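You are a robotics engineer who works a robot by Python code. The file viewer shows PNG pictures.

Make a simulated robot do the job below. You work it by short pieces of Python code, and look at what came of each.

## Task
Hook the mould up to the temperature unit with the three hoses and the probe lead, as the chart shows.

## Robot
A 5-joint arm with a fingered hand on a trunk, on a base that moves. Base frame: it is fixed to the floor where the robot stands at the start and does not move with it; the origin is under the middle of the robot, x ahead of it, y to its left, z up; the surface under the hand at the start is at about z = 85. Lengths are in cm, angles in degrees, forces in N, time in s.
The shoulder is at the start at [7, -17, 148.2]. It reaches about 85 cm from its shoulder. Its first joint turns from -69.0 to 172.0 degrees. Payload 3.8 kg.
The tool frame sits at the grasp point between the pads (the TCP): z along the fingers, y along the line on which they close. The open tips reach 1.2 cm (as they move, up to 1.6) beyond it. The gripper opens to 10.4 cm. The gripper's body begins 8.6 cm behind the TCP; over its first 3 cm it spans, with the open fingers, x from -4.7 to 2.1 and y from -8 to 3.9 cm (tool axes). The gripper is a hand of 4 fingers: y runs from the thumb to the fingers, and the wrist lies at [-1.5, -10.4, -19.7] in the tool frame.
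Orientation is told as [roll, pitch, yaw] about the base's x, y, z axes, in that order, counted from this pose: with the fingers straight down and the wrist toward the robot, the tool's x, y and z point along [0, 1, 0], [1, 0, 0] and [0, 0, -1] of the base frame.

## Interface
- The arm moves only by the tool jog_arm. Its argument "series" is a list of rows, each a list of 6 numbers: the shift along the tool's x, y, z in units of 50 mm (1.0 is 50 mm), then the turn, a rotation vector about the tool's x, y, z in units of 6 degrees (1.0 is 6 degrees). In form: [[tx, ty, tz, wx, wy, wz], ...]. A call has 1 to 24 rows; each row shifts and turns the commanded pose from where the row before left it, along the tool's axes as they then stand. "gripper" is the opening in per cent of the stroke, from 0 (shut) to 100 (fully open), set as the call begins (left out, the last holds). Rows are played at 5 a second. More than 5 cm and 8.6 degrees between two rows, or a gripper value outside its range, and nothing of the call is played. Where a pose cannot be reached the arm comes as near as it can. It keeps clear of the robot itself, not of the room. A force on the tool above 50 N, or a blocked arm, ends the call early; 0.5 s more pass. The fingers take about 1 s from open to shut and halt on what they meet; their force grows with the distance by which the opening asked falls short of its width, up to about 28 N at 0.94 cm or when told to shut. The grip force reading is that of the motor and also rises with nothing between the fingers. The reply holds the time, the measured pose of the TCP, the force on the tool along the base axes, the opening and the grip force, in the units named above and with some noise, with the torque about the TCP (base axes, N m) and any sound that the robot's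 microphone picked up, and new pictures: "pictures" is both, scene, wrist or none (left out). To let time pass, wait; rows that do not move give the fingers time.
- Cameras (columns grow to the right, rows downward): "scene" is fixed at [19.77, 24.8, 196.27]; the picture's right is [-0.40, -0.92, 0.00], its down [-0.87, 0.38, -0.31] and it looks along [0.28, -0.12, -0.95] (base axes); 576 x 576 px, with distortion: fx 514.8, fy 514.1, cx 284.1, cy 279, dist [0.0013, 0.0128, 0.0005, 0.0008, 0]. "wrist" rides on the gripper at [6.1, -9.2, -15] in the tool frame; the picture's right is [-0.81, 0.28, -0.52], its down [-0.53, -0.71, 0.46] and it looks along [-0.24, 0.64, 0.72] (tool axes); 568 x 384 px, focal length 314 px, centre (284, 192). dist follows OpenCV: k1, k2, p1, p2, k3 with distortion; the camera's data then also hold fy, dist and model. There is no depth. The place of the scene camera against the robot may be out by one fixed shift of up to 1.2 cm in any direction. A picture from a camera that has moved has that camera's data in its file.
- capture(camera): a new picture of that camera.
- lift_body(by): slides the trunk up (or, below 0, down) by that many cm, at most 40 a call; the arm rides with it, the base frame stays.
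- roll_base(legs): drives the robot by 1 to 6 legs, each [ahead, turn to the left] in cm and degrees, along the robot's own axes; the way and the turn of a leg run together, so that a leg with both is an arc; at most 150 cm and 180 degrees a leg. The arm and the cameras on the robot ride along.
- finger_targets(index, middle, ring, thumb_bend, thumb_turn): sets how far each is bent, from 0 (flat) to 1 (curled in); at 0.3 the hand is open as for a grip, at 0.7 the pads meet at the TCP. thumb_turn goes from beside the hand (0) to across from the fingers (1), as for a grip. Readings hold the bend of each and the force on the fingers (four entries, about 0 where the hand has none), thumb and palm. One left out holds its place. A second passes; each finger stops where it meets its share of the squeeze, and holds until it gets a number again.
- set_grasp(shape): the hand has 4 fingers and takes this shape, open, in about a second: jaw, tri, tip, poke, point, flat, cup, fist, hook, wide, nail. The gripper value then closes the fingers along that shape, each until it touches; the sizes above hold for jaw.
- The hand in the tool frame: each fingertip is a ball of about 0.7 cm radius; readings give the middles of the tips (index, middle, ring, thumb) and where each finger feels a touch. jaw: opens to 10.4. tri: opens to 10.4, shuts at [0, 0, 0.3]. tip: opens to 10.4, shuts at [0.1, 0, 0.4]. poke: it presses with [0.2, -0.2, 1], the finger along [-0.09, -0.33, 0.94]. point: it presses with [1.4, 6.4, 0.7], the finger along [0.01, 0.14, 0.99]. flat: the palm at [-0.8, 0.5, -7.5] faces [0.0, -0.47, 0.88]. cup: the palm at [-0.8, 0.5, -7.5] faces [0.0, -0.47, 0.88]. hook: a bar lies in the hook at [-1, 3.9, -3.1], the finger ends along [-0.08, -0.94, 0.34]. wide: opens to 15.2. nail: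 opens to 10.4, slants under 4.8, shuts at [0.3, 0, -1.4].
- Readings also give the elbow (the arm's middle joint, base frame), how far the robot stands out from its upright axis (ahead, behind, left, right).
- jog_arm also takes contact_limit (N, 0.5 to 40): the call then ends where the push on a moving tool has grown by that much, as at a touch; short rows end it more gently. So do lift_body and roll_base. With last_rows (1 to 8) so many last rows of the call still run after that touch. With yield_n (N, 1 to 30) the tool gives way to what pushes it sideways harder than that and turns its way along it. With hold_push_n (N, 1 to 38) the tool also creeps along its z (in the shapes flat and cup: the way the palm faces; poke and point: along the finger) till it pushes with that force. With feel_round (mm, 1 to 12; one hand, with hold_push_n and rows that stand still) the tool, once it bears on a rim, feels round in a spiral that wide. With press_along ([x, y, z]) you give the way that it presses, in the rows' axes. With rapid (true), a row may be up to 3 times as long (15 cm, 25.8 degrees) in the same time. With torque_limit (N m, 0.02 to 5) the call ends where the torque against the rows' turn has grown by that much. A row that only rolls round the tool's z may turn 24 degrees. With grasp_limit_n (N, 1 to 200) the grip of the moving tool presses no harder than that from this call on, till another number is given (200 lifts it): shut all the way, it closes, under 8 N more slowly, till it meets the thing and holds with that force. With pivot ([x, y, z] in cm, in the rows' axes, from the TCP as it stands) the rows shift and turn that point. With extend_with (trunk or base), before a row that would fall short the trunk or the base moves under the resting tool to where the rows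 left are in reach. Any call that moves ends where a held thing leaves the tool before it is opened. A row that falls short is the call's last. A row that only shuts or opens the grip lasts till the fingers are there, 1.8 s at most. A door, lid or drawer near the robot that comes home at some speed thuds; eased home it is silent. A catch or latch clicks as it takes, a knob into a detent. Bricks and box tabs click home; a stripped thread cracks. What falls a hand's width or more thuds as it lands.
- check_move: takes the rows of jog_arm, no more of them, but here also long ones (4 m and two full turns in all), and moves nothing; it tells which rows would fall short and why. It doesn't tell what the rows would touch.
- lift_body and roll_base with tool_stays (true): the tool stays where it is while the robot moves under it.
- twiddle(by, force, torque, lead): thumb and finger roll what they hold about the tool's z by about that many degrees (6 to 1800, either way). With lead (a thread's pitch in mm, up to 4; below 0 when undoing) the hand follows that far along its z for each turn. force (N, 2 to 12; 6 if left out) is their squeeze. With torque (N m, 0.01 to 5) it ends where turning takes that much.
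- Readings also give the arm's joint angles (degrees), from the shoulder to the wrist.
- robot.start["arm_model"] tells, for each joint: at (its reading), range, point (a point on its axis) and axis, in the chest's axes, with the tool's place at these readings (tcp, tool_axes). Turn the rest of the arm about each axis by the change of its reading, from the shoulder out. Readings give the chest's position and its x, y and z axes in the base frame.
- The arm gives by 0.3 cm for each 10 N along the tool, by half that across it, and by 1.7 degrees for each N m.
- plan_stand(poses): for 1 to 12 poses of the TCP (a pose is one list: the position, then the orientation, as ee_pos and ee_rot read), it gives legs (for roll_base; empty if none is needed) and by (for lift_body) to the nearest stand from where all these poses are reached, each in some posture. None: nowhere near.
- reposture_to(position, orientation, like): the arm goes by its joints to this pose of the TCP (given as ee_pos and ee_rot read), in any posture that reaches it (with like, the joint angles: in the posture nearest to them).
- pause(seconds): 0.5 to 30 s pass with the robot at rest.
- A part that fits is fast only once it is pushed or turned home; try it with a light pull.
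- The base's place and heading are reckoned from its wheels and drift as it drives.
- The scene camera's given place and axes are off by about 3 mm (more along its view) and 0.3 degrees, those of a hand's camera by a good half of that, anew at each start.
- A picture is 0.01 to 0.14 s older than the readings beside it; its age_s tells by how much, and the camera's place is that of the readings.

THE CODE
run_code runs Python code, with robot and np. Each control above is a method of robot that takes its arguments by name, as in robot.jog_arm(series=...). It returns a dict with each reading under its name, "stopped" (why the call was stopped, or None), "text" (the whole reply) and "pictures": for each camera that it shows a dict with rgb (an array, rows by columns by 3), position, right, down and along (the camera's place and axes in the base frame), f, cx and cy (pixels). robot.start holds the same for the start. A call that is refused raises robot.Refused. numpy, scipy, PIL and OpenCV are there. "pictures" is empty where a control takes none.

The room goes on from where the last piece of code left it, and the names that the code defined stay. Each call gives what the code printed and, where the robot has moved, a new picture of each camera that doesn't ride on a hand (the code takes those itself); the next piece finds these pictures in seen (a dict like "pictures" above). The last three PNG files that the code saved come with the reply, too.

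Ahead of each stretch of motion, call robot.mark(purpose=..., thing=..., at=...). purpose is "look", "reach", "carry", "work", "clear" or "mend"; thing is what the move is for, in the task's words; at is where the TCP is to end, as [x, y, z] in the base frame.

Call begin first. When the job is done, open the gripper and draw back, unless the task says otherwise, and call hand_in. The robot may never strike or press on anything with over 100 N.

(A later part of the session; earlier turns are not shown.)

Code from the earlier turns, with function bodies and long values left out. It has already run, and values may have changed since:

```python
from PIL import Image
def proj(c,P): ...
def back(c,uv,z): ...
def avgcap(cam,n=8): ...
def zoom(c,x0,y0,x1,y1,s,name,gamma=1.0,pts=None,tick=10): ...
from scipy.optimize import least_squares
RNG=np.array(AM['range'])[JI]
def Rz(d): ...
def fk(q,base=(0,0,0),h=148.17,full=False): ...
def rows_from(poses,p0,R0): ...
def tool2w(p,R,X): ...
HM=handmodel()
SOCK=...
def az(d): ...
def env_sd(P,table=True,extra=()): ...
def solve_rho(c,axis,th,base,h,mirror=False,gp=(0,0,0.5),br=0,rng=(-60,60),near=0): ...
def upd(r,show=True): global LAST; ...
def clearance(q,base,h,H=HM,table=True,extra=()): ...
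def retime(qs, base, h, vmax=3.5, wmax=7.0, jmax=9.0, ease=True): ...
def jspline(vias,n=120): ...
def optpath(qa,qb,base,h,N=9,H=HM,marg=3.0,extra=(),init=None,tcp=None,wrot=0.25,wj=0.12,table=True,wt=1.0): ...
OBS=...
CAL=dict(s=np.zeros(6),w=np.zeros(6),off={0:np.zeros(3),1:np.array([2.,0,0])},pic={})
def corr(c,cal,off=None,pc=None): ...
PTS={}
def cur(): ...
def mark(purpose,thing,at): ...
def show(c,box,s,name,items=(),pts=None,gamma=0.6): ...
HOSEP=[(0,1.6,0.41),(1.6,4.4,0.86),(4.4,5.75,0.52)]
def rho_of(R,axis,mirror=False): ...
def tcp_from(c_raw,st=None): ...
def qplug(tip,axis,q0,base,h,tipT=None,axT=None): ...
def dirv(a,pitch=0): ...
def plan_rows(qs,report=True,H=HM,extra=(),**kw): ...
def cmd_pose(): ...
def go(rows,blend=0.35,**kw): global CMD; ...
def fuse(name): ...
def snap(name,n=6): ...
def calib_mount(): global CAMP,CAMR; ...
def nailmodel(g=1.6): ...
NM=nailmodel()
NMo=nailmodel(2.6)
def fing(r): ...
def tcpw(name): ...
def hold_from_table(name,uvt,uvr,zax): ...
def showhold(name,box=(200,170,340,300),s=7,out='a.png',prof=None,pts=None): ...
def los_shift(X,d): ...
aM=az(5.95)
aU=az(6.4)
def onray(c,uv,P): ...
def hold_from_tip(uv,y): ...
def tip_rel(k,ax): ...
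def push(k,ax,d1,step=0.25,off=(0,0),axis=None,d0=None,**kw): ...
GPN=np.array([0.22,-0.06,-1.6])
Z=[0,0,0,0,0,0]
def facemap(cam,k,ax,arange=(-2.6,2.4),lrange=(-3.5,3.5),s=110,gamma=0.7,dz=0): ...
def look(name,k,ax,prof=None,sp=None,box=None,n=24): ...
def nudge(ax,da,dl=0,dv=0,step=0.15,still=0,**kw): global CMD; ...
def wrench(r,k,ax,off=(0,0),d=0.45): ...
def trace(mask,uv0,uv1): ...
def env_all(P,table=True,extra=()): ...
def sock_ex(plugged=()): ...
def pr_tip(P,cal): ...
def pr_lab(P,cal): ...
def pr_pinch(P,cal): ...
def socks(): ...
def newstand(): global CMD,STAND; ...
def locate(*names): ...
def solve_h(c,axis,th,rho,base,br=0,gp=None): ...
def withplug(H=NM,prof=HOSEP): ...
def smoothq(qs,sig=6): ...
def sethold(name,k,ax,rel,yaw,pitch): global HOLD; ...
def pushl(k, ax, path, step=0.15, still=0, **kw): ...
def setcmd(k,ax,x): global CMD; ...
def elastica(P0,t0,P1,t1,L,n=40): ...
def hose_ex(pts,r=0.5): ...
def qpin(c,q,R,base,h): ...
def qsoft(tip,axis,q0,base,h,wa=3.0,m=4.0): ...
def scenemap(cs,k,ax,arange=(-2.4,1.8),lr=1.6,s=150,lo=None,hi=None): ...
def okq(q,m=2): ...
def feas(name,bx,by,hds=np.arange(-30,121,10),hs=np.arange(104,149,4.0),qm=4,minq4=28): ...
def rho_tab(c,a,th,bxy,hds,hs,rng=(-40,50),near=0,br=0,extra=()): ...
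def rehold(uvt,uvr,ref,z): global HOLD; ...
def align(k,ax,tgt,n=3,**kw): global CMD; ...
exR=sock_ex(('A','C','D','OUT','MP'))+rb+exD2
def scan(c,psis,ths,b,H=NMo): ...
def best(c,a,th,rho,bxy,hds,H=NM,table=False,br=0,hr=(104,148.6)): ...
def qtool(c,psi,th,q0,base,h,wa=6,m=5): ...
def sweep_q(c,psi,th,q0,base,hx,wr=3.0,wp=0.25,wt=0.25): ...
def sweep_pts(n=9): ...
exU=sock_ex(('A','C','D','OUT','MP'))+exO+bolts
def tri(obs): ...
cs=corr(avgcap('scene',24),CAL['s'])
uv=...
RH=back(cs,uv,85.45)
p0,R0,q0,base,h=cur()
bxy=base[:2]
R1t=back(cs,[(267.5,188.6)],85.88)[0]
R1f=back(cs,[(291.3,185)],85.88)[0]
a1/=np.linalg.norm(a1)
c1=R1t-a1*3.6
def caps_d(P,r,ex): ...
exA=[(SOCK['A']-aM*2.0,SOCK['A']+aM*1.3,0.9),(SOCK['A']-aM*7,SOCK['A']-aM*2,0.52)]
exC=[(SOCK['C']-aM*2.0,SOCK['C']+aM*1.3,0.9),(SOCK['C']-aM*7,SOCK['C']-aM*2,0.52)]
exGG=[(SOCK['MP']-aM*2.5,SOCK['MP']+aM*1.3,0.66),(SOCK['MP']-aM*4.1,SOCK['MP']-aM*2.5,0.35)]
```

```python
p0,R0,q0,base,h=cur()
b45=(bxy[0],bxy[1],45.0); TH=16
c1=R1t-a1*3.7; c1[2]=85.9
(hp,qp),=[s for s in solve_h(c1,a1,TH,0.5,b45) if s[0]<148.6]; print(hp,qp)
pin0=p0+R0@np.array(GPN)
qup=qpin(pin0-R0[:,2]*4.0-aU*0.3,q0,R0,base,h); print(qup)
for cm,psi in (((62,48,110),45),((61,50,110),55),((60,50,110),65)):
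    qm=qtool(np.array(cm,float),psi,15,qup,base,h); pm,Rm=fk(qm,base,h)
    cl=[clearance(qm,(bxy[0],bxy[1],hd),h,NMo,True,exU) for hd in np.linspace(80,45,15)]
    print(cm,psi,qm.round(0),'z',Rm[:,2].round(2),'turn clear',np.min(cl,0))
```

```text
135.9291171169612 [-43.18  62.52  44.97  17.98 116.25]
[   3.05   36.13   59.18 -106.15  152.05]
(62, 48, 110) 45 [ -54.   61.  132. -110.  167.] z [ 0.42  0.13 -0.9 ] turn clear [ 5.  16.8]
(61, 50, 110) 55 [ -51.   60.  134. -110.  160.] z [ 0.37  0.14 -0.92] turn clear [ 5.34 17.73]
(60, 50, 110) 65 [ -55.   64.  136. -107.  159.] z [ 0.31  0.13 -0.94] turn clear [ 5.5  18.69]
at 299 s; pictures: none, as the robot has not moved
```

```python
def via_turn(qa,qb,bxy,hdA,hdB,hA,hB,q_init,H=NMo,marg=3.5,extra=(),hT=None):
    hT=hA if hT is None else hT
    bA=(bxy[0],bxy[1],hdA); bB=(bxy[0],bxy[1],hdB); Fa=fk(qa,bA,hA); Fb=fk(qb,bB,hB); Hs=H[::2]
    def res(q):
        F1=fk(q,bA,hA); F2=fk(q,bB,hB)
        out=[F1[0]-Fa[0],F2[0]-Fb[0],(F1[1]-Fa[1]).ravel()*8,(F2[1]-Fb[1]).ravel()*8,(q-qa)*0.12,(q-qb)*0.12]
        for hd in np.linspace(hdA,hdB,12):
            p,R=fk(q,(bxy[0],bxy[1],hd),hT); out.append(8*np.maximum(marg-(env_sd(tool2w(p,R,Hs[:,:3]),True,extra)-Hs[:,3]),0))
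        return np.concatenate(out)
    return least_squares(res,q_init,bounds=(RNG[:,0]+5,RNG[:,1]-5),max_nfev=60).x
qm=via_turn(qup,qp,bxy,base[2],45,h,h,np.array([-51,60,134,-110,160.]),extra=exU)
for hd in (base[2],45): pm,Rm=fk(qm,(bxy[0],bxy[1],hd),h); print(qm.round(0),pm,Rm[:,2],Rm[:,0])
print(np.min([clearance(qm,(bxy[0],bxy[1],hd),h,NMo,True,exU) for hd in np.linspace(80,45,15)],0))
qsA=optpath(qup,qm,base,h,N=6,H=NMo,marg=2.5,extra=exU)
qsA=smoothq(np.vstack([jspline([q0,qup],25),qsA[1:]]),4)
rowsA,posesA=plan_rows(qsA,H=NMo,extra=exU)
for p,R in posesA: print(p.round(1),R[:,2].round(2))
```

```text
[ -42.   62.  112. -105.  152.] [ 72.53  50.13 107.07] [ 0.51 -0.01 -0.86] [0.51 0.81 0.3 ]
[ -42.   62.  112. -105.  152.] [ 66.68  13.35 107.07] [ 0.41 -0.3  -0.86] [0.88 0.36 0.3 ]
[ 3.11 12.08]
rows 11 max [0.1  0.19 0.49 0.39 0.42 0.98] hand clear 2.4 at 0 arm 10.0
[72.8 52.9 90.8] [ 0.28 -0.18 -0.94]
[72.  53.  93.1] [ 0.29 -0.21 -0.93]
[72.  52.8 94.8] [ 0.31 -0.21 -0.93]
[72.1 52.4 96.3] [ 0.34 -0.18 -0.92]
[72.3 52.  98.1] [ 0.38 -0.15 -0.91]
[72.4 51.5 99.9] [ 0.41 -0.12 -0.9 ]
[ 72.5  51.1 101.7] [ 0.44 -0.09 -0.89]
[ 72.5  50.8 103.5] [ 0.46 -0.06 -0.88]
[ 72.5  50.4 105.3] [ 0.49 -0.03 -0.87]
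[ 72.6  50.2 106.5] [ 0.5  -0.02 -0.86]
[ 72.5  50.1 107.1] [ 0.51 -0.01 -0.86]
at 299 s; pictures: none, as the robot has not moved
```

```python
qm=via_turn(qup,qp,bxy,base[2],45,h,h,qm,extra=exU,marg=5)
qsA=optpath(qup,qm,base,h,N=6,H=NMo,marg=3.2,extra=exU)
qsA=smoothq(np.vstack([jspline([q0,qup],30),qsA[1:]]),4)
rowsA,posesA=plan_rows(qsA,H=NMo,extra=exU,jmax=11)
print(qm,posesA[-1][0],np.min([clearance(qm,(bxy[0],bxy[1],hd),h,NMo,True,exU) for hd in np.linspace(80,45,15)],0))
mark('clear',"probe lead in the unit's PROBE socket",posesA[-1][0])
r=go([Z,Z]+rowsA,gripper=23); fing(r)
c=snap('r0',2); Image.fromarray(c['rgb']).save('a.png')
```

```text
rows 10 max [0.11 0.23 0.57 0.39 0.45 1.05] hand clear 2.6 at 0 arm 10.1
[ -41.51   62.87  114.47 -110.    150.88] [ 72.21  50.02 108.89] [ 4.67 13.08]
t 303.2 stop None pos [71.21, 50.4, 108.62] rot [17.6, -27.6, -40.9] F [-0.1, 0.2, -0.1] gap 2.46 gf 0.0
   q [-41.0, 62.5, 114.6, -110.4, 150.3] base [10.85, 41.36, 80.4] chest [10.73, 41.45, 148.55]
   | joints allow a turn about the tool's z of: [0.0, 0.0]
   meas-cmd [-0.09  0.01 -0.27] [ 0.12 -0.46  0.1 ]
  ff [0.0, 0.0, 0.0, 0.0, 0.0, 0.0] tips [0.34, 1.9, -1.37] [0.34, -1.95, -1.55] touch None bend [0.71, 0.93, 0.95, 0.5, 1.0]
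at 303 s; pictures: scene, a.png
```

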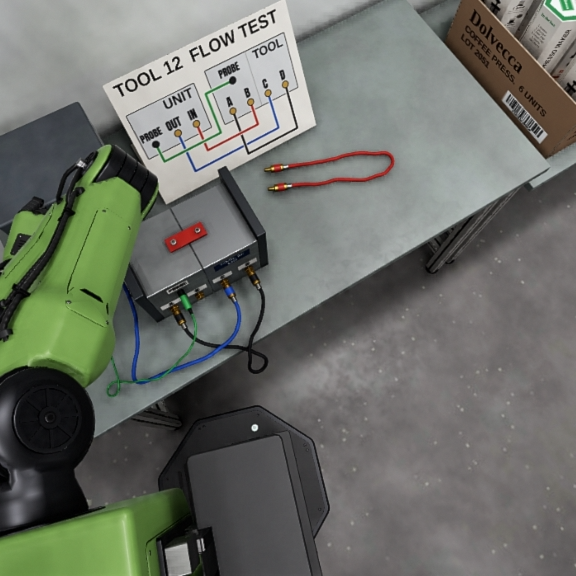

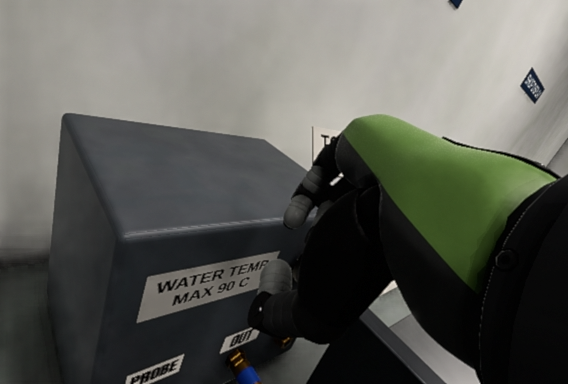

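```python
mark('reach','red hose, near plug',c1+np.array([0,0,1.6]))
r=upd(robot.roll_base(legs=[[0,-35.2]])); newstand(); print(cur()[3])
c=snap('r1',4); cs=corr(avgcap('scene',12),CAL['s'])
zoom(c,0,0,568,384,2,'a.png',0.8,[PTS[k] for k in PTS if k not in ('B1t','B2t','K1c','K1t','K2t','K2c','Gc')],tick=20)
zoom(cs,0,100,400,460,2.6,'b.png',0.8,[PTS[k] for k in PTS if k not in ('B1t','B2t','K1c','K1t','K2t','K2c','Gc')],tick=20)
```

```text
t 305.4 stop None pos [64.68, 12.56, 108.72] rot [17.8, -27.7, -77.4] F [0.5, 1.1, -0.1] gap 2.46 gf 0.0
   q [-41.1, 62.6, 114.6, -110.4, 150.4] base [10.73, 41.06, 43.6] chest [10.74, 41.5, 148.55]
(np.float64(11.669227310244347), np.float64(41.00928926162647), np.float64(43.70009216086381))
at 305 s; pictures: scene, a.png, b.png
```

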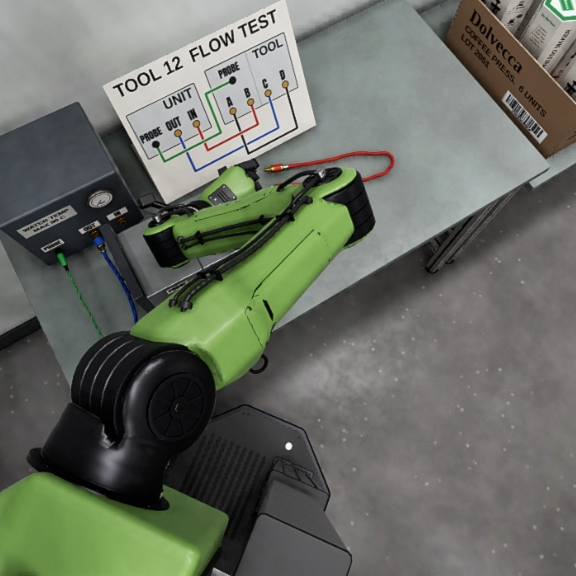

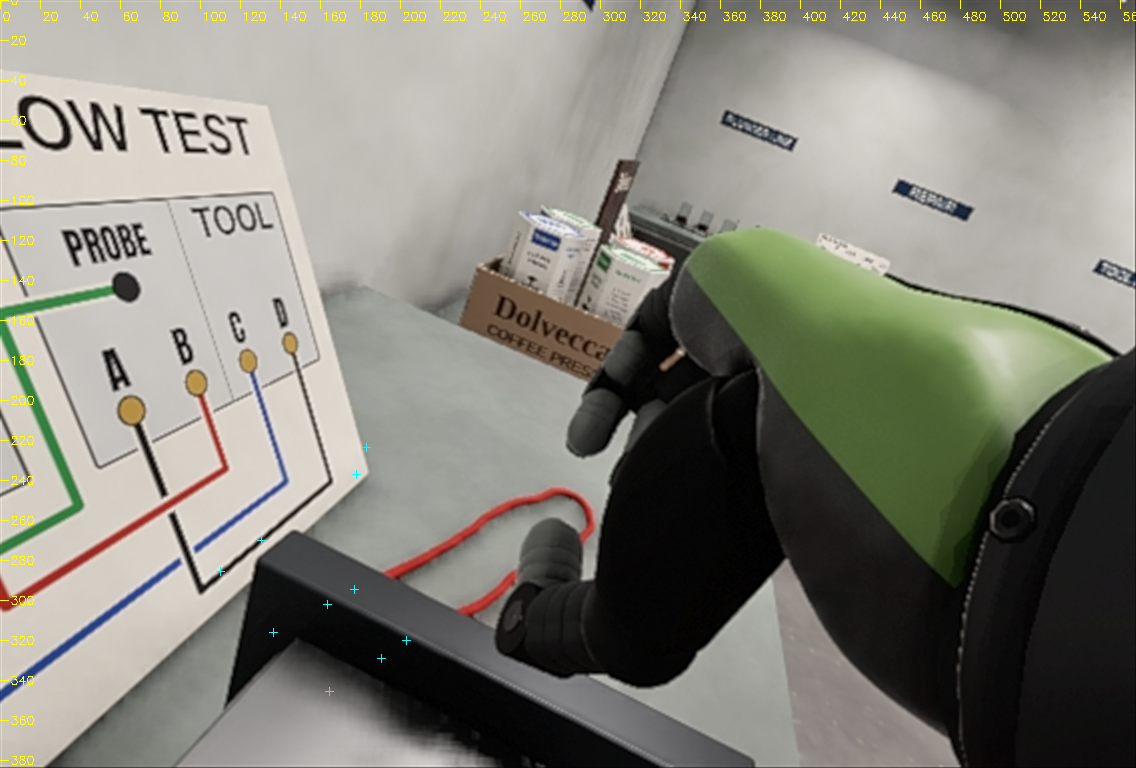

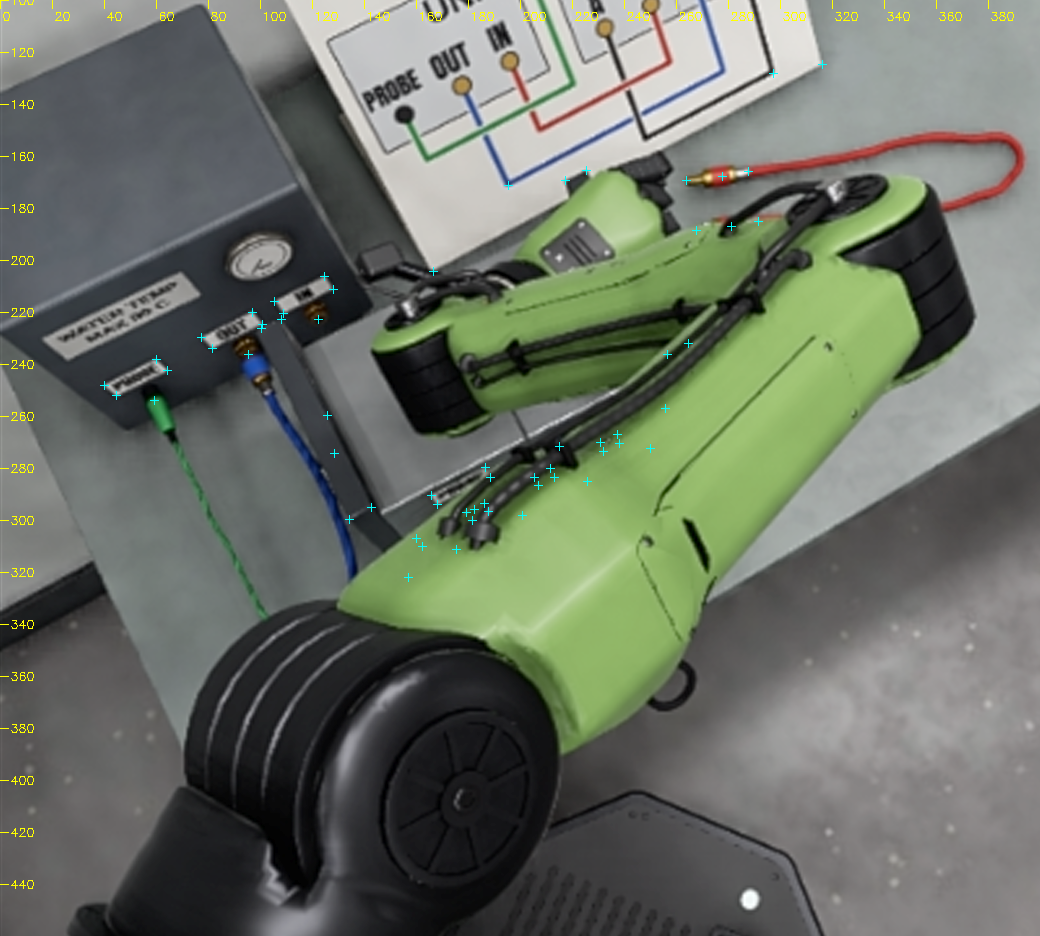

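```python
for k in ['chb','chk','chr','chl','Rbo','Rbi','Rfo','Rfi']: print(k,PTS[k],proj(c,[PTS[k]])[0])
zoom(c,80,210,220,330,8,'a.png',0.7,[PTS[k] for k in ['chb','chk','chr','chl','Rbo','Rbi']])
```

```text
chb [83.86 18.9  88.94] [-59.81 387.9 ]
chk [82.37 -6.27 93.71] [183.06 223.47]
chr [ 86.63 -13.56  85.29] [178.   237.24]
chl [80.41 28.03 85.39] [-252.52  624.29]
Rbo [ 74.19  13.57 103.05] [130.53 269.85]
Rbi [ 74.01  15.38 103.05] [109.99 285.73]
Rfo [ 57.46  11.79 103.05] [366.67 388.31]
Rfi [ 57.27  13.59 103.05] [366.97 416.9 ]
at 305 s; pictures: a.png
```

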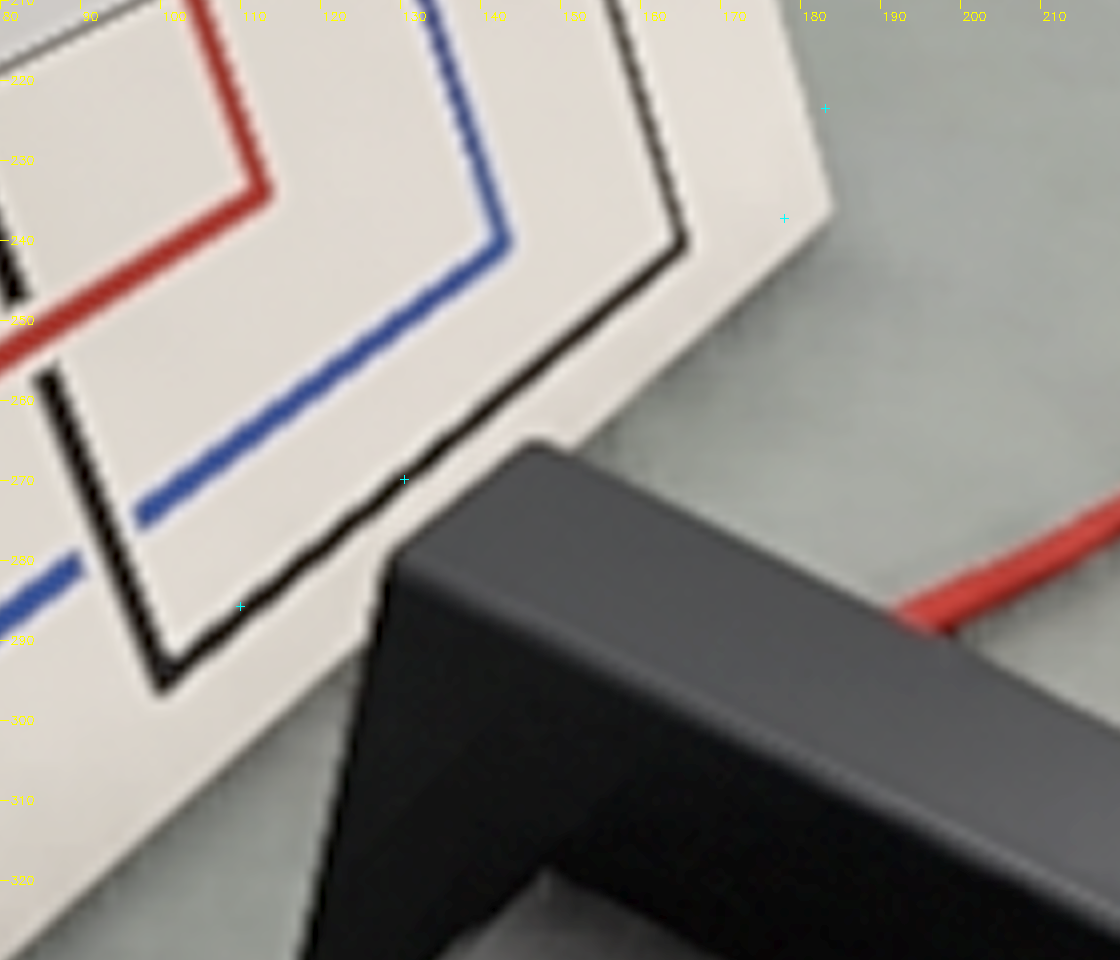

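```python
OBS['r1']={'Rbo':(147,264.5),'Rbi':(128.2,279.8),'chr':(184,236.3),'Rfo':(377,381.5)}
locate('r1'); p0,R0,q0,base,h=cur(); print(base,h); bxy=base[:2]
(hp,qp),=[s for s in solve_h(c1,a1,TH,0.5,base) if s[0]<148.6]; print(hp,qp)
exQ=exR+[(SOCK['UP']-aU*3.6,SOCK['UP'],0.7)]
qs=optpath(q0,qp,base,h,N=9,H=NMo,marg=3.5,extra=exQ)
rows,poses=plan_rows(qs,H=NMo,extra=exQ,jmax=11)
for p,R in poses: print(p.round(1),R[:,2].round(2))
print([np.round(clearance(qp,base,x,NMo,False,exQ),1) for x in (h,144,140,hp)])
```

```text
off [1.27 0.53 0.49] change [0.33 0.93 0.38] res [ 0.2  1.6  0.6  1.1  1.   0.2 -2.  -0.7]
(np.float64(11.957185738480756), np.float64(41.611527765823844), np.float64(44.079530903648816)) 148.55
135.63230524906655 [-43.49  63.1   45.47  18.22 116.18]
rows 14 max [0.09 0.46 0.51 0.84 0.56 1.13] hand clear 3.3 at 2 arm 10.0
[ 67.1  12.1 108.7] [ 0.41 -0.37 -0.84]
[ 68.8   9.6 108.3] [ 0.42 -0.37 -0.83]
[ 70.6   7.  107.5] [ 0.41 -0.37 -0.83]
[ 72.    5.5 105.8] [ 0.38 -0.32 -0.87]
[ 72.8   4.6 103.9] [ 0.33 -0.26 -0.91]
[ 73.7   4.1 102.3] [ 0.28 -0.2  -0.94]
[ 74.1   3.5 100.9] [ 0.23 -0.13 -0.96]
[74.5  3.  99.7] [ 0.18 -0.07 -0.98]
[74.7  2.6 98.8] [ 0.13  0.   -0.99]
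[74.7  2.2 98.2] [ 0.1   0.07 -0.99]
[74.6  1.8 97.7] [ 0.07  0.14 -0.99]
[74.3  1.5 97.4] [ 0.06  0.2  -0.98]
[74.   1.3 97.3] [ 0.07  0.25 -0.97]
[73.9  1.2 97.2] [ 0.07  0.27 -0.96]
[array([ 9. , 15.7]), array([ 7.8, 13.2]), array([ 5.9, 11. ]), array([5. , 8.7])]
at 305 s; pictures: none, as the robot has not moved
```

```python
r=go(rows); 
p0,R0,q0,base,h=cur(); pin=p0+R0@np.array(GPN); print('pin',pin,'c1',c1)
r=upd(robot.lift_body(by=float(-(pin[2]-85.9-2.6)))); CMD=None
c=snap('r2',6); p,R=tcpw('r2'); pin=p+R@np.array(GPN); print('pin',pin)
show(c,(170,170,370,330),5.5,'a.png',[(R1t,a1,HOSEP)],[pin,pin-[0,0,pin[2]-85.9]],0.7)
Image.fromarray(c['rgb']).save('b.png')
```

```text
t 308.7 stop None pos [72.5, 0.66, 97.27] rot [16.1, -0.3, -14.1] F [-0.3, -0.6, -0.4] gap 2.46 gf 0.0
   q [-43.8, 63.4, 45.9, 17.9, 116.7] base [10.73, 41.06, 43.6] chest [10.72, 41.44, 148.54]
   | joints allow a turn about the tool's z of: [10.0, 0.0]
   meas-cmd [0.21 0.09 0.03] [0.16 0.09 0.19]
pin [73.94  1.09 98.87] c1 [73.73  1.01 85.9 ]
t 310.4 stop None pos [72.47, 0.72, 86.89] rot [16.0, -0.1, -14.1] F [0.0, 0.7, 1.0] gap 2.46 gf 0.1
   q [-44.0, 63.5, 46.1, 17.8, 116.9] base [10.73, 41.06, 43.6] chest [10.69, 41.25, 138.16]
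pin [73.93  1.   88.49]
at 310 s; pictures: scene, a.png, b.png
```

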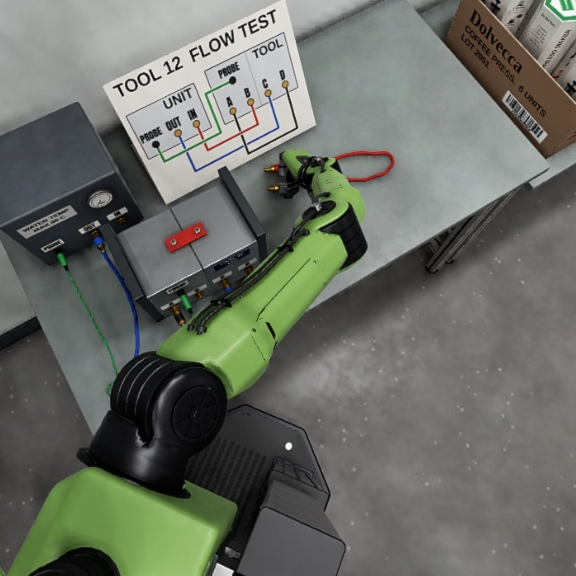

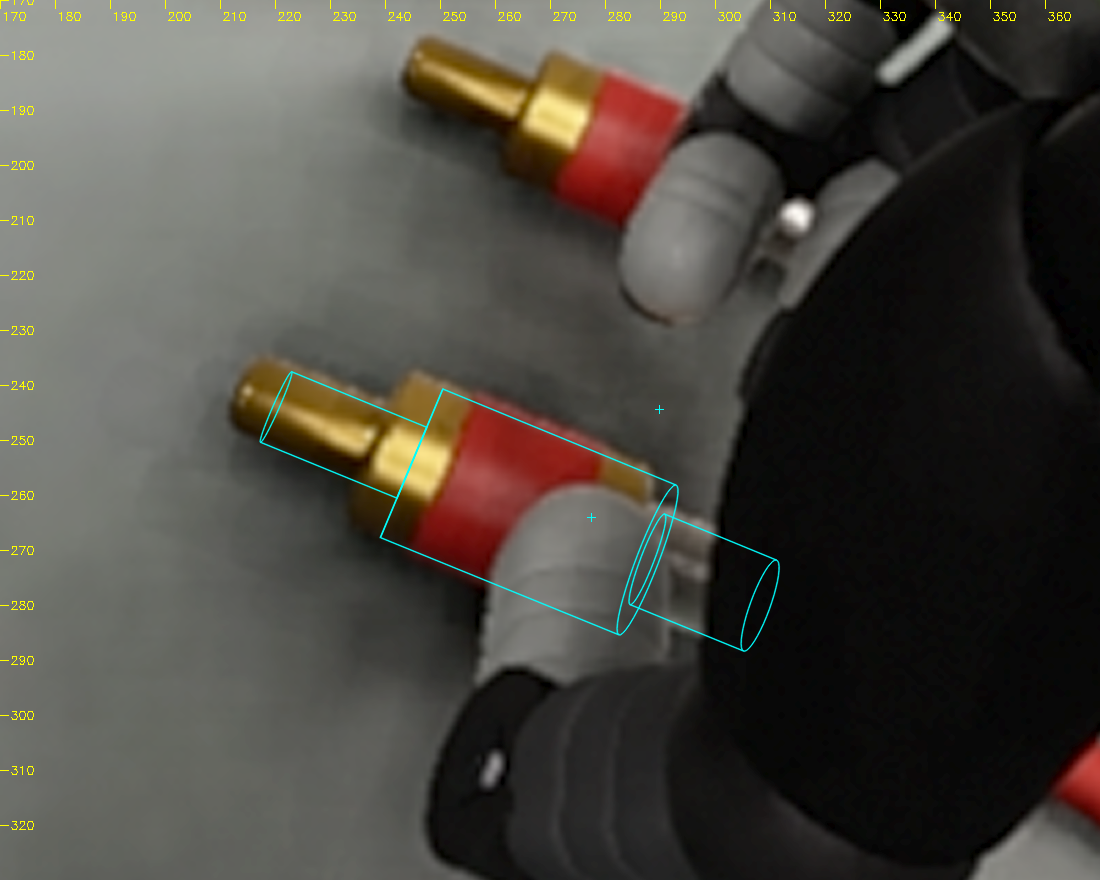

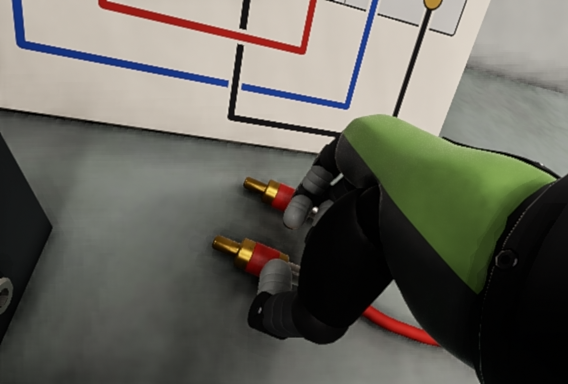

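```python
pk=back(c,[(212.3,241.2),(239.3,252.3),(295,273.5)],85.88); print(pk)
an=pk[0]-pk[2]; an/=np.linalg.norm(an); print('az',np.degrees(np.arctan2(an[1],an[0])),'tool az',np.degrees(np.arctan2(R[1,0],R[0,0])),'rho',rho_of(R,an))
cn=pk[0]-an*3.7; ln=np.cross([0,0,1],an); d=cn-pin; print('corr a,l',d@an,d@ln)
show(c,(170,170,370,330),5.5,'a.png',[(pk[0],an,HOSEP)],[cn],0.7)
```

```text
[[74.67  5.1  85.88]
 [74.26  3.4  85.88]
 [73.52 -0.14 85.88]]
az 77.57472751740683 tool az 76.48761210047043 rho 0.5728003485738704
corr a,l 0.46037685702121117 0.15456166560930018
at 310 s; pictures: a.png
```

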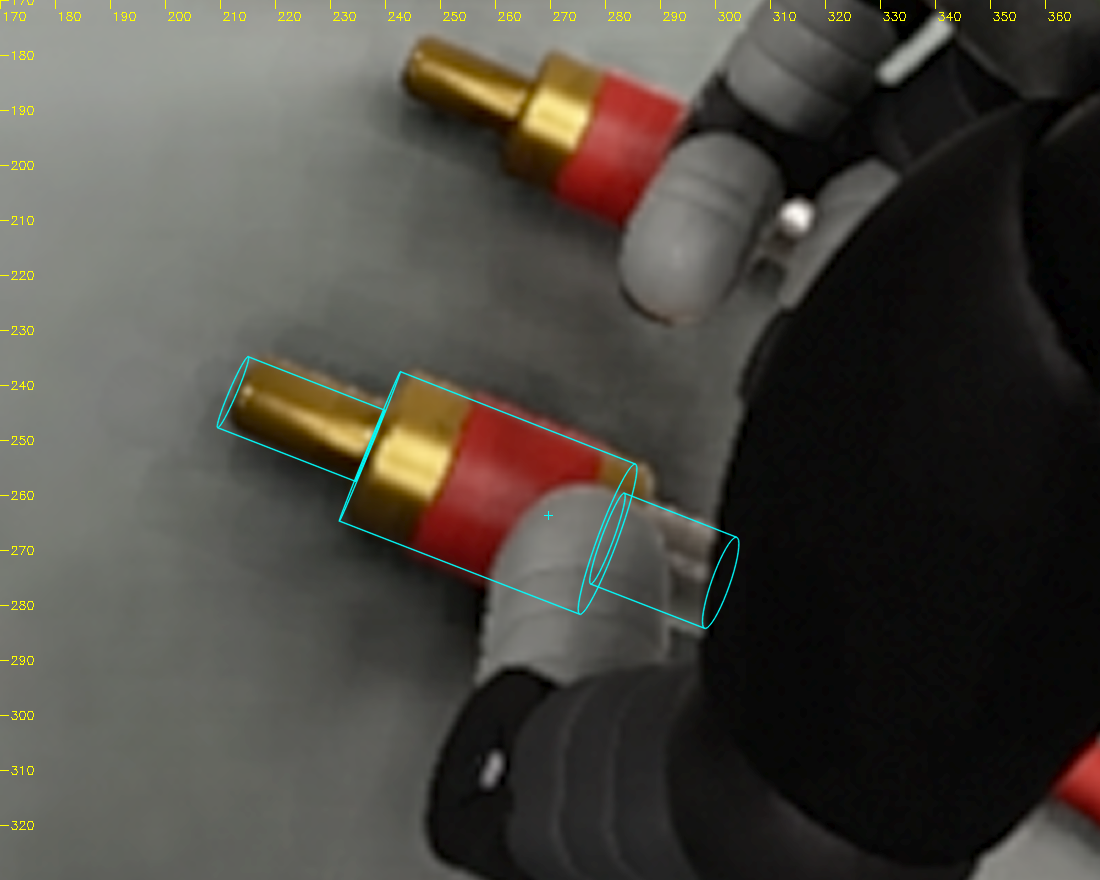

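```python
p0,R0,q0,base,h=cur(); pa,Ra=fk(q0,base,h); pinf=pa+Ra@np.array(GPN)
xa=Rz(0.6)@Ra[:,0]
qn=qplug(pinf+an*0.35+ln*0.15+[0,0,-0.3],xa,q0,base,h,tipT=np.array(GPN),axT=np.array([1.,0,0])); pn,Rn=fk(qn,base,h); print(qn,rho_of(Rn,an))
r=upd(robot.jog_arm(series=rows_from([(pn,Rn)],pa,Ra))); CMD=None
p0,R0,q0,base,h=cur(); pin=p0+R0@np.array(GPN); d=pin-(cn-an*0.1); print('pin',pin,d@an,d@ln)
r=upd(robot.lift_body(by=float(-(pin[2]-85.85)),contact_limit=3)); CMD=None; fing(r)
c=snap('r3',4); p,R=tcpw('r3'); pin=p+R@np.array(GPN); print('pin',pin)
show(c,(170,150,370,310),5.5,'a.png',[(pk[0]-an*0.1,an,HOSEP)],[pin],0.7)
```

```text
[-43.47  63.04  46.35  17.59 115.83] 0.6727197815983138
t 311.8 stop None pos [72.31, 1.12, 86.51] rot [16.0, -0.3, -13.6] F [-0.1, -0.3, 0.5] gap 2.46 gf 0.0
   q [-43.5, 63.0, 46.5, 17.4, 115.9] base [10.73, 41.06, 43.6] chest [10.72, 41.23, 138.15]
   | joints allow a turn about the tool's z of: [0.0, 0.0]
pin [73.75  1.55 88.11] 0.13809855168162646 0.13715655119272144
t 314.1 stop the force on the tool changed by as much as was asked; the commanded pose is now the measured one pos [72.41, 0.83, 84.42] rot [15.8, -0.7, -13.5] F [-0.4, -0.5, 0.7] gap 2.45 gf 0.1
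   q [-43.0, 62.8, 46.1, 17.4, 115.3] base [10.73, 41.06, 43.6] chest [10.85, 41.3, 136.03]
   | touch: [-, [-1.21, 0.11, -2.38], -, -]
  ff [0.1, 1.1, 0.1, 0.0, 0.1, 0.1] tips [0.34, 1.9, -1.37] [0.34, -1.95, -1.55] touch [None, [-1.21, 0.11, -2.38], None, None] bend [0.72, 0.93, 0.95, 0.5, 1.0]
pin [73.9   1.24 86.05]
at 314 s; pictures: scene, a.png
```

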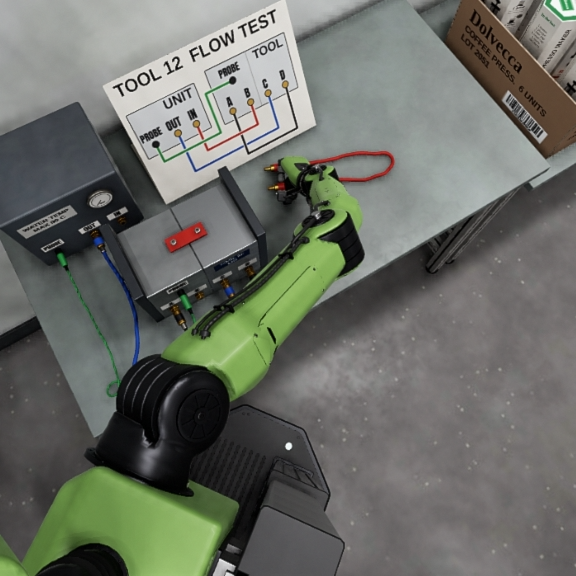

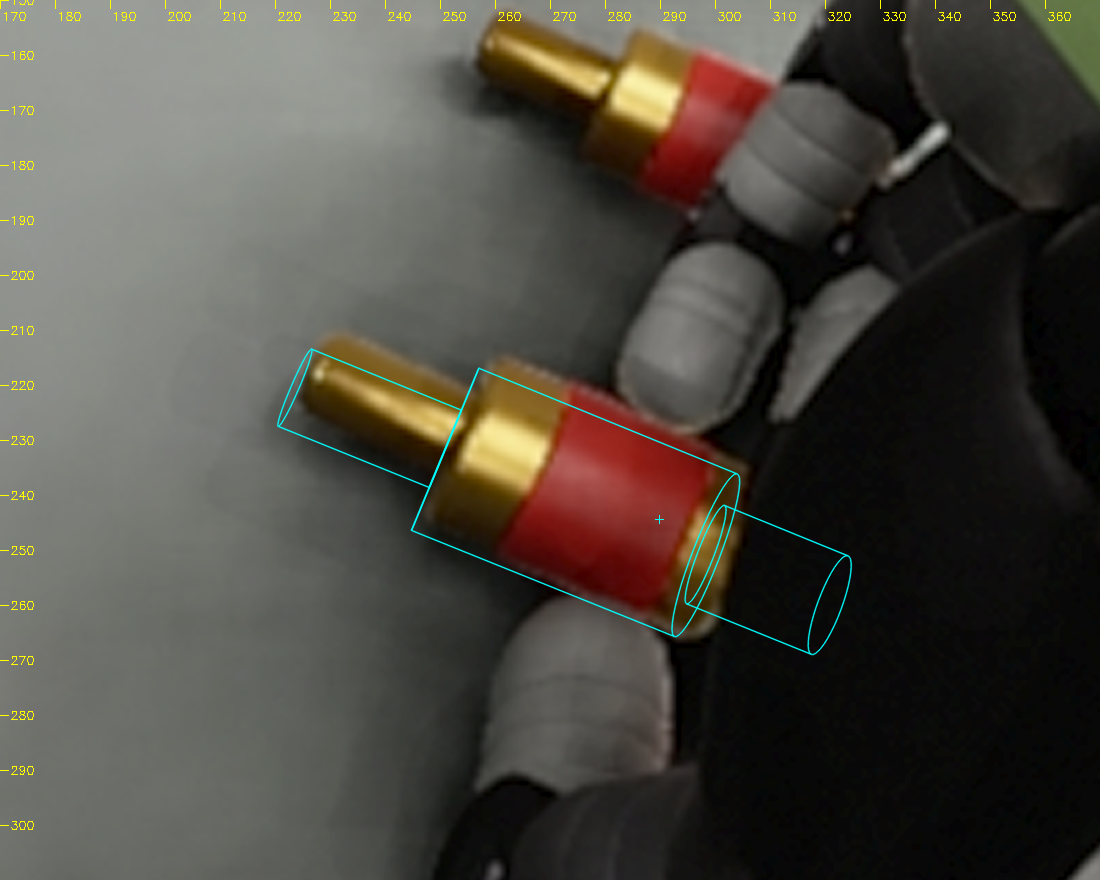

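```python
r=upd(robot.jog_arm(series=[Z],gripper=0,grasp_limit_n=6,hold_push_n=3)); fing(r)
r=upd(robot.jog_arm(series=[Z,Z],grasp_limit_n=28)); fing(r); CMD=None
c=snap('r4',6); p,R=tcpw('r4'); pin=p+R@np.array(GPN); print('pin',pin)
show(c,(200,190,340,300),7,'a.png',[],[pin],0.7)
```

```text
t 316.1 stop None pos [72.33, 1.07, 84.16] rot [15.7, -0.8, -13.5] F [0.5, -0.4, 2.8] gap 1.36 gf 6.2
   q [-42.8, 62.6, 46.2, 17.2, 114.9] base [10.73, 41.06, 43.6] chest [10.8, 41.32, 136.03]
   | touch: [[0.19, 1.06, -1.31], -, -, [0.22, -1.07, -1.46]]
   | joints allow a turn about the tool's z of: [0.0, 0.0]
  ff [8.2, 0.1, 0.0, 0.0, 8.6, 0.0] tips [0.36, 1.34, -1.31] [0.3, -1.41, -1.56] touch [[0.19, 1.06, -1.31], None, None, [0.22, -1.07, -1.46]] bend [0.73, 1.0, 1.0, 0.5, 1.0]
t 317.0 stop None pos [72.32, 1.11, 84.13] rot [15.8, -0.7, -13.5] F [-1.0, 0.9, 1.8] gap 1.14 gf 18.6
   q [-42.9, 62.6, 46.3, 17.2, 115.1] base [10.73, 41.06, 43.6] chest [10.84, 41.3, 136.03]
   | mean force: [-0.63, -0.37, 2.48]
   | touch: [[0.33, 0.75, -1.48], -, -, [0.38, -1.04, -1.62]]
   | joints allow a turn about the tool's z of: [0.0, 0.0]
  ff [24.6, 0.1, 0.0, 0.0, 25.7, 0.1] tips [0.27, 1.28, -1.37] [0.3, -1.41, -1.56] touch [[0.33, 0.75, -1.48], None, None, [0.38, -1.04, -1.62]] bend [0.74, 1.0, 1.0, 0.5, 1.0]
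pin [73.77  1.43 85.78]
at 317 s; pictures: scene, a.png
```

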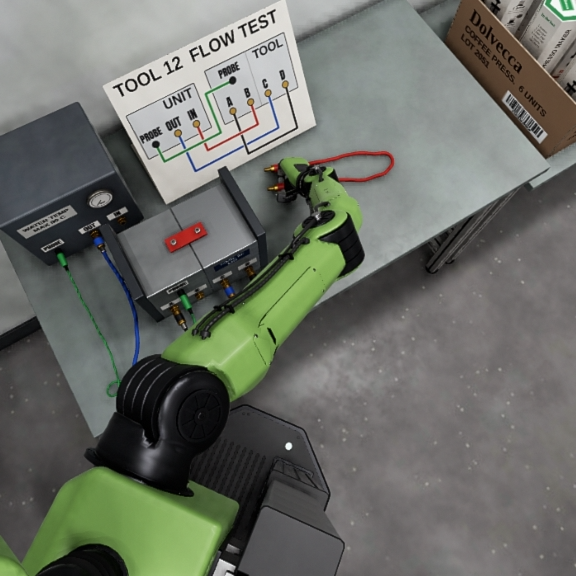

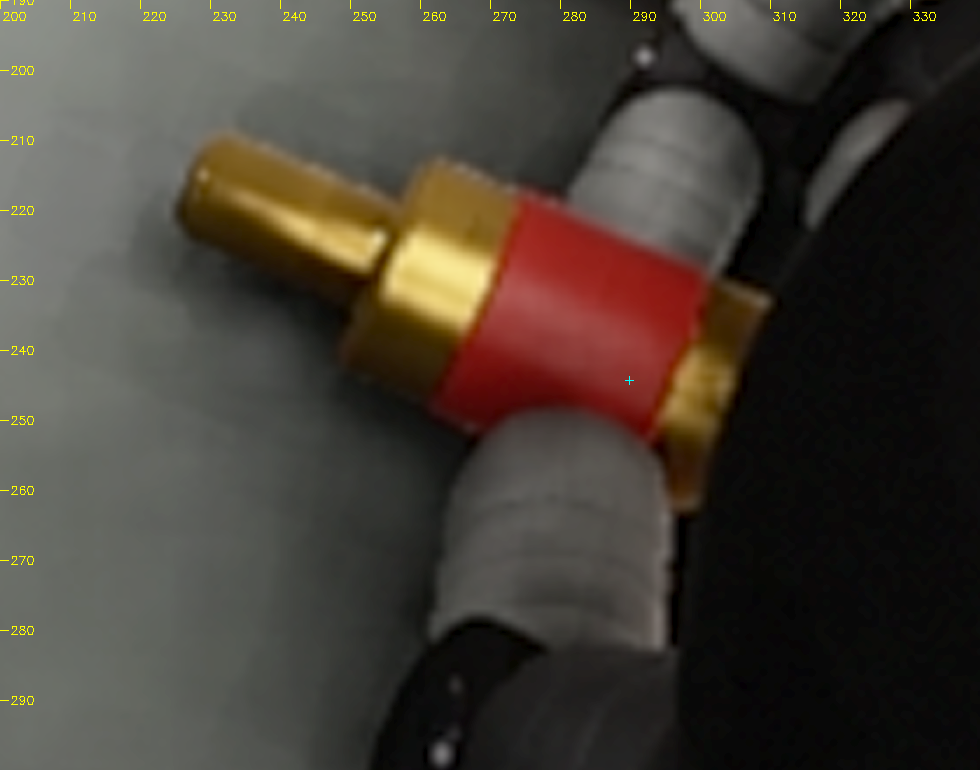

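```python
HOLD=hold_from_table('r4',(227.3,214.3),(304,248),85.88); print(HOLD)
showhold('r4',(200,190,340,300),7,'a.png')
GL=np.vstack([SOCK['MP']-aM*4.1]+[back(cs,[uv],z)[0] for uv,z in (((195.3,326),95.3),((193,343),92.5),((180,362),89.3),((160,378),87.8),((135,381),87.3))]); print(GL.round(1))
exGL=hose_ex(GL,0.25)
BK=np.vstack([SOCK['A']-aM*4.15]+[back(cs,[uv],z)[0] for uv,z in (((194,339),88.6),((215,346),87.3),((249,349),86.3))]); print(BK.round(1))
BD=np.vstack([SOCK['D']-aM*4.15]+[back(cs,[uv],z)[0] for uv,z in (((263,303),89.2),((259,323),88.5),((250,344),87.5))]); print(BD.round(1))
BL=np.vstack([SOCK['C']-aM*4.15]+[back(cs,[uv],z)[0] for uv,z in (((239,316),89.3),((235,335),88.8),((222,346),88.3),((200,358),87.5),((170,372),87))]); print(BL.round(1))
exH=hose_ex(BK)+hose_ex(BD)+hose_ex(BL)
exB2=exQ[:12]+exA+exC+exGG+exH
p0,R0,q0,base,h=cur(); HB=141.0
q=np.array([-36,32,122,-97,152.])
for d in (-6,-4,-2,-1,0,1.7):
    q=qplug(SOCK['B']+aM*d,aM,q,base,HB); p,R=fk(q,base,HB); P=tool2w(p,R,NM[:,:3])
    print(d,q.round(0),'rho %.1f'%rho_of(R,aM),'clear',np.round(clearance(q,base,HB,NM,True,exB2),1),'lead %.1f'%caps_d(P,NM[:,3],exGL),'A/C/G %.1f %.1f %.1f'%(caps_d(P,NM[:,3],exA),caps_d(P,NM[:,3],exC),caps_d(P,NM[:,3],exGG)),'hoses %.1f'%caps_d(P,NM[:,3],exH))
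```

```text
{'tip': array([ 3.88,  0.11, -0.67]), 'ax': array([0.96, 0.02, 0.27])}
[[49.7 31.  96.5]
 [47.3 31.2 95.3]
 [44.9 33.1 92.5]
 [43.1 37.1 89.3]
 [41.9 42.2 87.8]
 [43.5 47.3 87.3]]
[[49.4 34.  89.5]
 [46.6 32.9 88.6]
 [43.8 29.4 87.3]
 [40.6 23.  86.3]]
[[51.3 16.1 89.5]
 [48.  16.6 89.2]
 [44.5 19.  88.5]
 [41.2 22.4 87.5]]
[[50.7 22.1 89.5]
 [47.4 22.4 89.3]
 [44.  24.7 88.8]
 [43.  28.  88.3]
 [42.6 33.2 87.5]
 [42.4 40.  87. ]]
-6 [-55.  31. 127. -73. 161.] rho -26.0 clear [-0.9 15.5] lead 1.5 A/C/G 3.1 1.9 5.4 hoses -0.9
-4 [-50.  31. 126. -79. 158.] rho -22.3 clear [-0.3 13.6] lead 1.0 A/C/G 1.9 0.5 3.6 hoses -0.3
-2 [-46.  31. 125. -84. 156.] rho -19.1 clear [-0.6 11.7] lead 0.5 A/C/G 1.5 0.4 2.0 hoses -0.6
-1 [-44.  31. 124. -86. 155.] rho -17.7 clear [-0.2 10.6] lead 0.6 A/C/G 1.4 0.5 1.4 hoses -0.2
0 [-42.  31. 123. -88. 154.] rho -16.4 clear [0.3 9.6] lead 0.8 A/C/G 1.4 0.6 0.9 hoses 0.3
1.7 [-39.  32. 121. -90. 152.] rho -14.3 clear [0.4 7.8] lead 1.0 A/C/G 0.9 0.4 0.5 hoses 0.9
at 317 s; pictures: a.png
```

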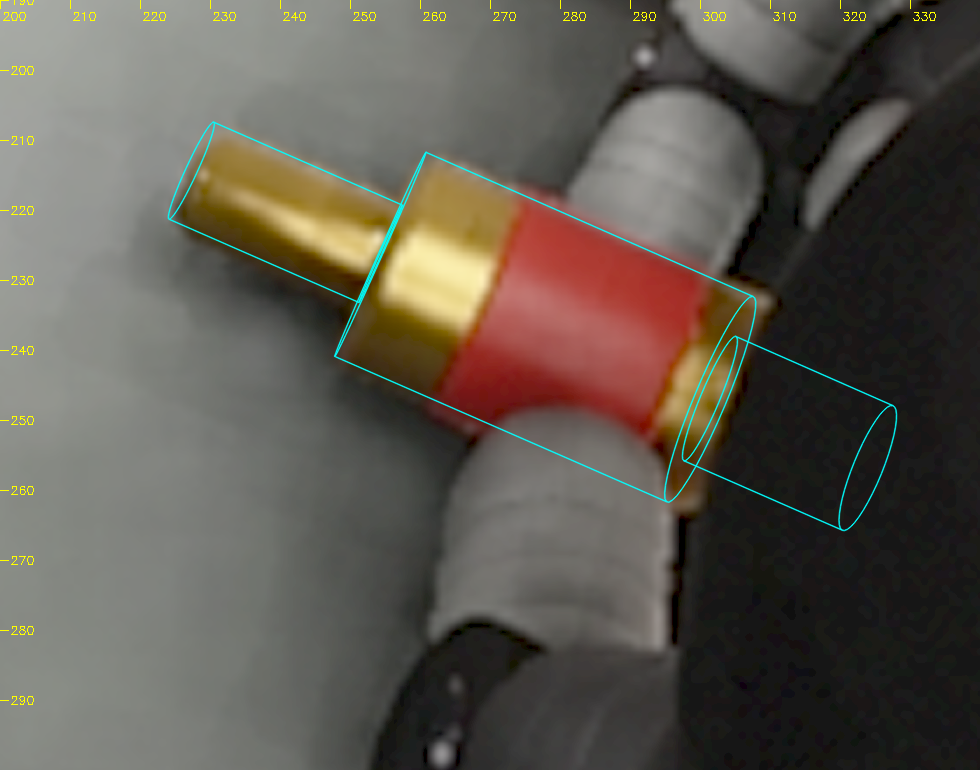

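```python
HB=140.0; HP=withplug(NM,HOSEP)
qB=qplug(SOCK['B']+aM*-4.5+np.array([0,0,2.8]),aM,q,base,HB); print(qB,clearance(qB,base,HB,HP,True,exB2+exGL))
vias=[q0]; qq=q0
for t,az in (((67,3,94),62),((58,4,96),45),((51.5,11,96.5),28),((49,20,95.5),15)):
    qq=qsoft(np.array(t,float),dirv(az,0),qq,base,HB,wa=4); p,R=fk(qq,base,HB); vias.append(qq); a_=R@HOLD['ax']
    print(qq.round(0),(p+R@HOLD['tip']).round(1),'az %.0f pitch %.0f rho %.0f'%(np.degrees(np.arctan2(a_[1],a_[0])),np.degrees(np.arcsin(a_[2])),rho_of(R,a_)),np.round(clearance(qq,base,HB,HP,True,exB2+exGL),1))
vias.append(qB)
qs=optpath(q0,qB,base,HB,N=10,H=HP,marg=np.array([3,3,3,3,3,3,3,2.5,2,1.5]),extra=exB2+exGL,init=vias)
rows,poses=plan_rows(qs,H=HP,extra=exB2+exGL,jmax=10) if False else (None,[fk(x,base,HB) for x in retime(qs,base,HB,vmax=3.0,jmax=10)])
for x,(p,R) in zip(retime(qs,base,HB,vmax=3.0,jmax=10),poses):
    a_=R@HOLD['ax']; print(x.round(0),(p+R@HOLD['tip']).round(1),'az %.0f pitch %.0f rho %.0f'%(np.degrees(np.arctan2(a_[1],a_[0])),np.degrees(np.arcsin(a_[2])),rho_of(R,a_)),np.round(clearance(x,base,HB,HP,True,exB2+exGL),1))
```

```text
[-52.02  33.83 134.12 -87.95 160.58] (np.float64(0.10759593170619675), np.float64(15.062311515509709))
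[-62.  68.  46.  39. 145.] [67.1  3.  93.9] az 65 pitch 10 rho -25 [ 6.6 17.4]
[-62.  59.  42.  65. 162.] [58.1  3.9 95.9] az 41 pitch 22 rho -54 [ 5.6 19.7]
[-62.  51.  52.  74. 168.] [51.5 10.9 96.4] az 28 pitch 28 rho -79 [ 4.5 14.5]
[-62.  46.  69.  63. 168.] [49.  20.  95.3] az 21 pitch 30 rho -88 [-0.6 11.1]
[-45.  63.  46.  21. 117.] [73.7  5.2 90.2] az 77 pitch 2 rho -2 [ 4.  11.2]
[-47.  63.  46.  28. 120.] [71.3  5.7 90.6] az 78 pitch 6 rho -6 [ 4.1 12.3]
[-50.  63.  46.  35. 123.] [68.8  6.4 91.3] az 79 pitch 11 rho -11 [ 4.5 13.4]
[-53.  63.  46.  42. 126.] [66.2  7.1 92.2] az 79 pitch 15 rho -16 [ 4.7 14.3]
[-55.  62.  46.  48. 128.] [63.6  7.8 92.8] az 79 pitch 20 rho -21 [ 4.5 15.1]
[-56.  61.  46.  54. 130.] [61.   8.5 93.6] az 77 pitch 24 rho -26 [ 3.6 15.8]
[-58.  60.  47.  59. 132.] [58.5  9.3 94.4] az 76 pitch 28 rho -31 [ 2.6 16.4]
[-59.  59.  49.  63. 134.] [56.2 10.3 95.2] az 74 pitch 32 rho -36 [ 1.6 16.7]
[-60.  57.  51.  67. 134.] [53.9 11.5 95.9] az 71 pitch 36 rho -41 [ 2.8 16.4]
[-61.  56.  54.  69. 135.] [51.8 13.2 96.7] az 69 pitch 40 rho -45 [ 2.2 15.6]
[-62.  55.  57.  71. 135.] [50.1 15.1 97.6] az 68 pitch 44 rho -50 [ 2.5 14.7]
[-63.  54.  61.  72. 135.] [48.5 17.1 98.4] az 65 pitch 48 rho -54 [ 3.  13.8]
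[-63.  52.  66.  72. 135.] [47.1 19.4 99. ] az 62 pitch 51 rho -58 [ 1.7 12.8]
[-63.  50.  70.  71. 135.] [45.8 21.6 99.6] az 59 pitch 54 rho -62 [ 1.7 11.9]
[-63.  48.  75.  70. 135.] [ 44.5  23.9 100.3] az 54 pitch 57 rho -67 [ 2.  11.3]
[-63.  45.  80.  67. 135.] [ 43.2  26.2 100.9] az 48 pitch 59 rho -72 [ 2.7 11. ]
[-63.  41.  85.  63. 135.] [ 42.1  28.6 100.9] az 40 pitch 59 rho -77 [ 2.5 11.1]
[-63.  37.  90.  57. 136.] [ 41.4  31.2 100.8] az 33 pitch 58 rho -80 [ 2.6 11.8]
[-63.  33.  95.  50. 136.] [ 41.   34.  100.8] az 28 pitch 57 rho -82 [ 2.2 12.7]
[-63.  29. 101.  41. 136.] [ 41.1  36.7 100.7] az 24 pitch 54 rho -82 [ 2.5 14. ]
[-63.  27. 107.  31. 136.] [ 41.7  39.  100.6] az 24 pitch 51 rho -78 [ 2.7 14.9]
[-63.  28. 112.  21. 138.] [ 42.7  40.6 100.4] az 26 pitch 47 rho -75 [ 2.4 15.8]
[-63.  29. 117.  12. 140.] [43.6 41.7 99.9] az 27 pitch 42 rho -72 [ 2.3 16.9]
[-63.  30. 121.   2. 143.] [44.3 42.3 99.4] az 28 pitch 37 rho -68 [ 2.3 18.1]
[-63.  32. 125.  -8. 145.] [44.9 42.6 98.9] az 28 pitch 32 rho -65 [ 2.4 18.1]
[-63.  33. 129. -18. 148.] [45.6 42.9 98.9] az 28 pitch 28 rho -62 [ 2.8 18. ]
[-62.  35. 133. -27. 150.] [46.3 42.9 99. ] az 28 pitch 24 rho -58 [ 3.2 18.1]
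[-61.  37. 136. -37. 153.] [47.2 42.2 98.7] az 27 pitch 20 rho -54 [ 2.9 18.1]
[-60.  38. 137. -45. 155.] [48.  40.5 97.6] az 26 pitch 16 rho -49 [ 1.6 17.9]
[-59.  39. 136. -52. 157.] [49.1 38.4 96. ] az 23 pitch 13 rho -44 [-0.4 17.1]
[-57.  40. 135. -58. 159.] [50.4 36.1 94.6] az 21 pitch 10 rho -39 [-0.7 16.1]
[-56.  40. 134. -65. 160.] [51.5 33.7 93.6] az 18 pitch 8 rho -33 [ 0.2 15.2]
[-54.  40. 133. -73. 160.] [51.9 31.6 93.2] az 15 pitch 6 rho -28 [-0.1 14.8]
[-53.  37. 134. -80. 161.] [51.3 29.6 92.7] az 11 pitch 3 rho -23 [-0.9 14.9]
[-52.  35. 134. -85. 161.] [50.3 28.5 92.4] az 8 pitch 1 rho -21 [-0.5 15. ]
[-52.  34. 134. -88. 161.] [49.7 28.  92.3] az 6 pitch 0 rho -20 [ 0.1 15.1]
at 317 s; pictures: none, as the robot has not moved
```

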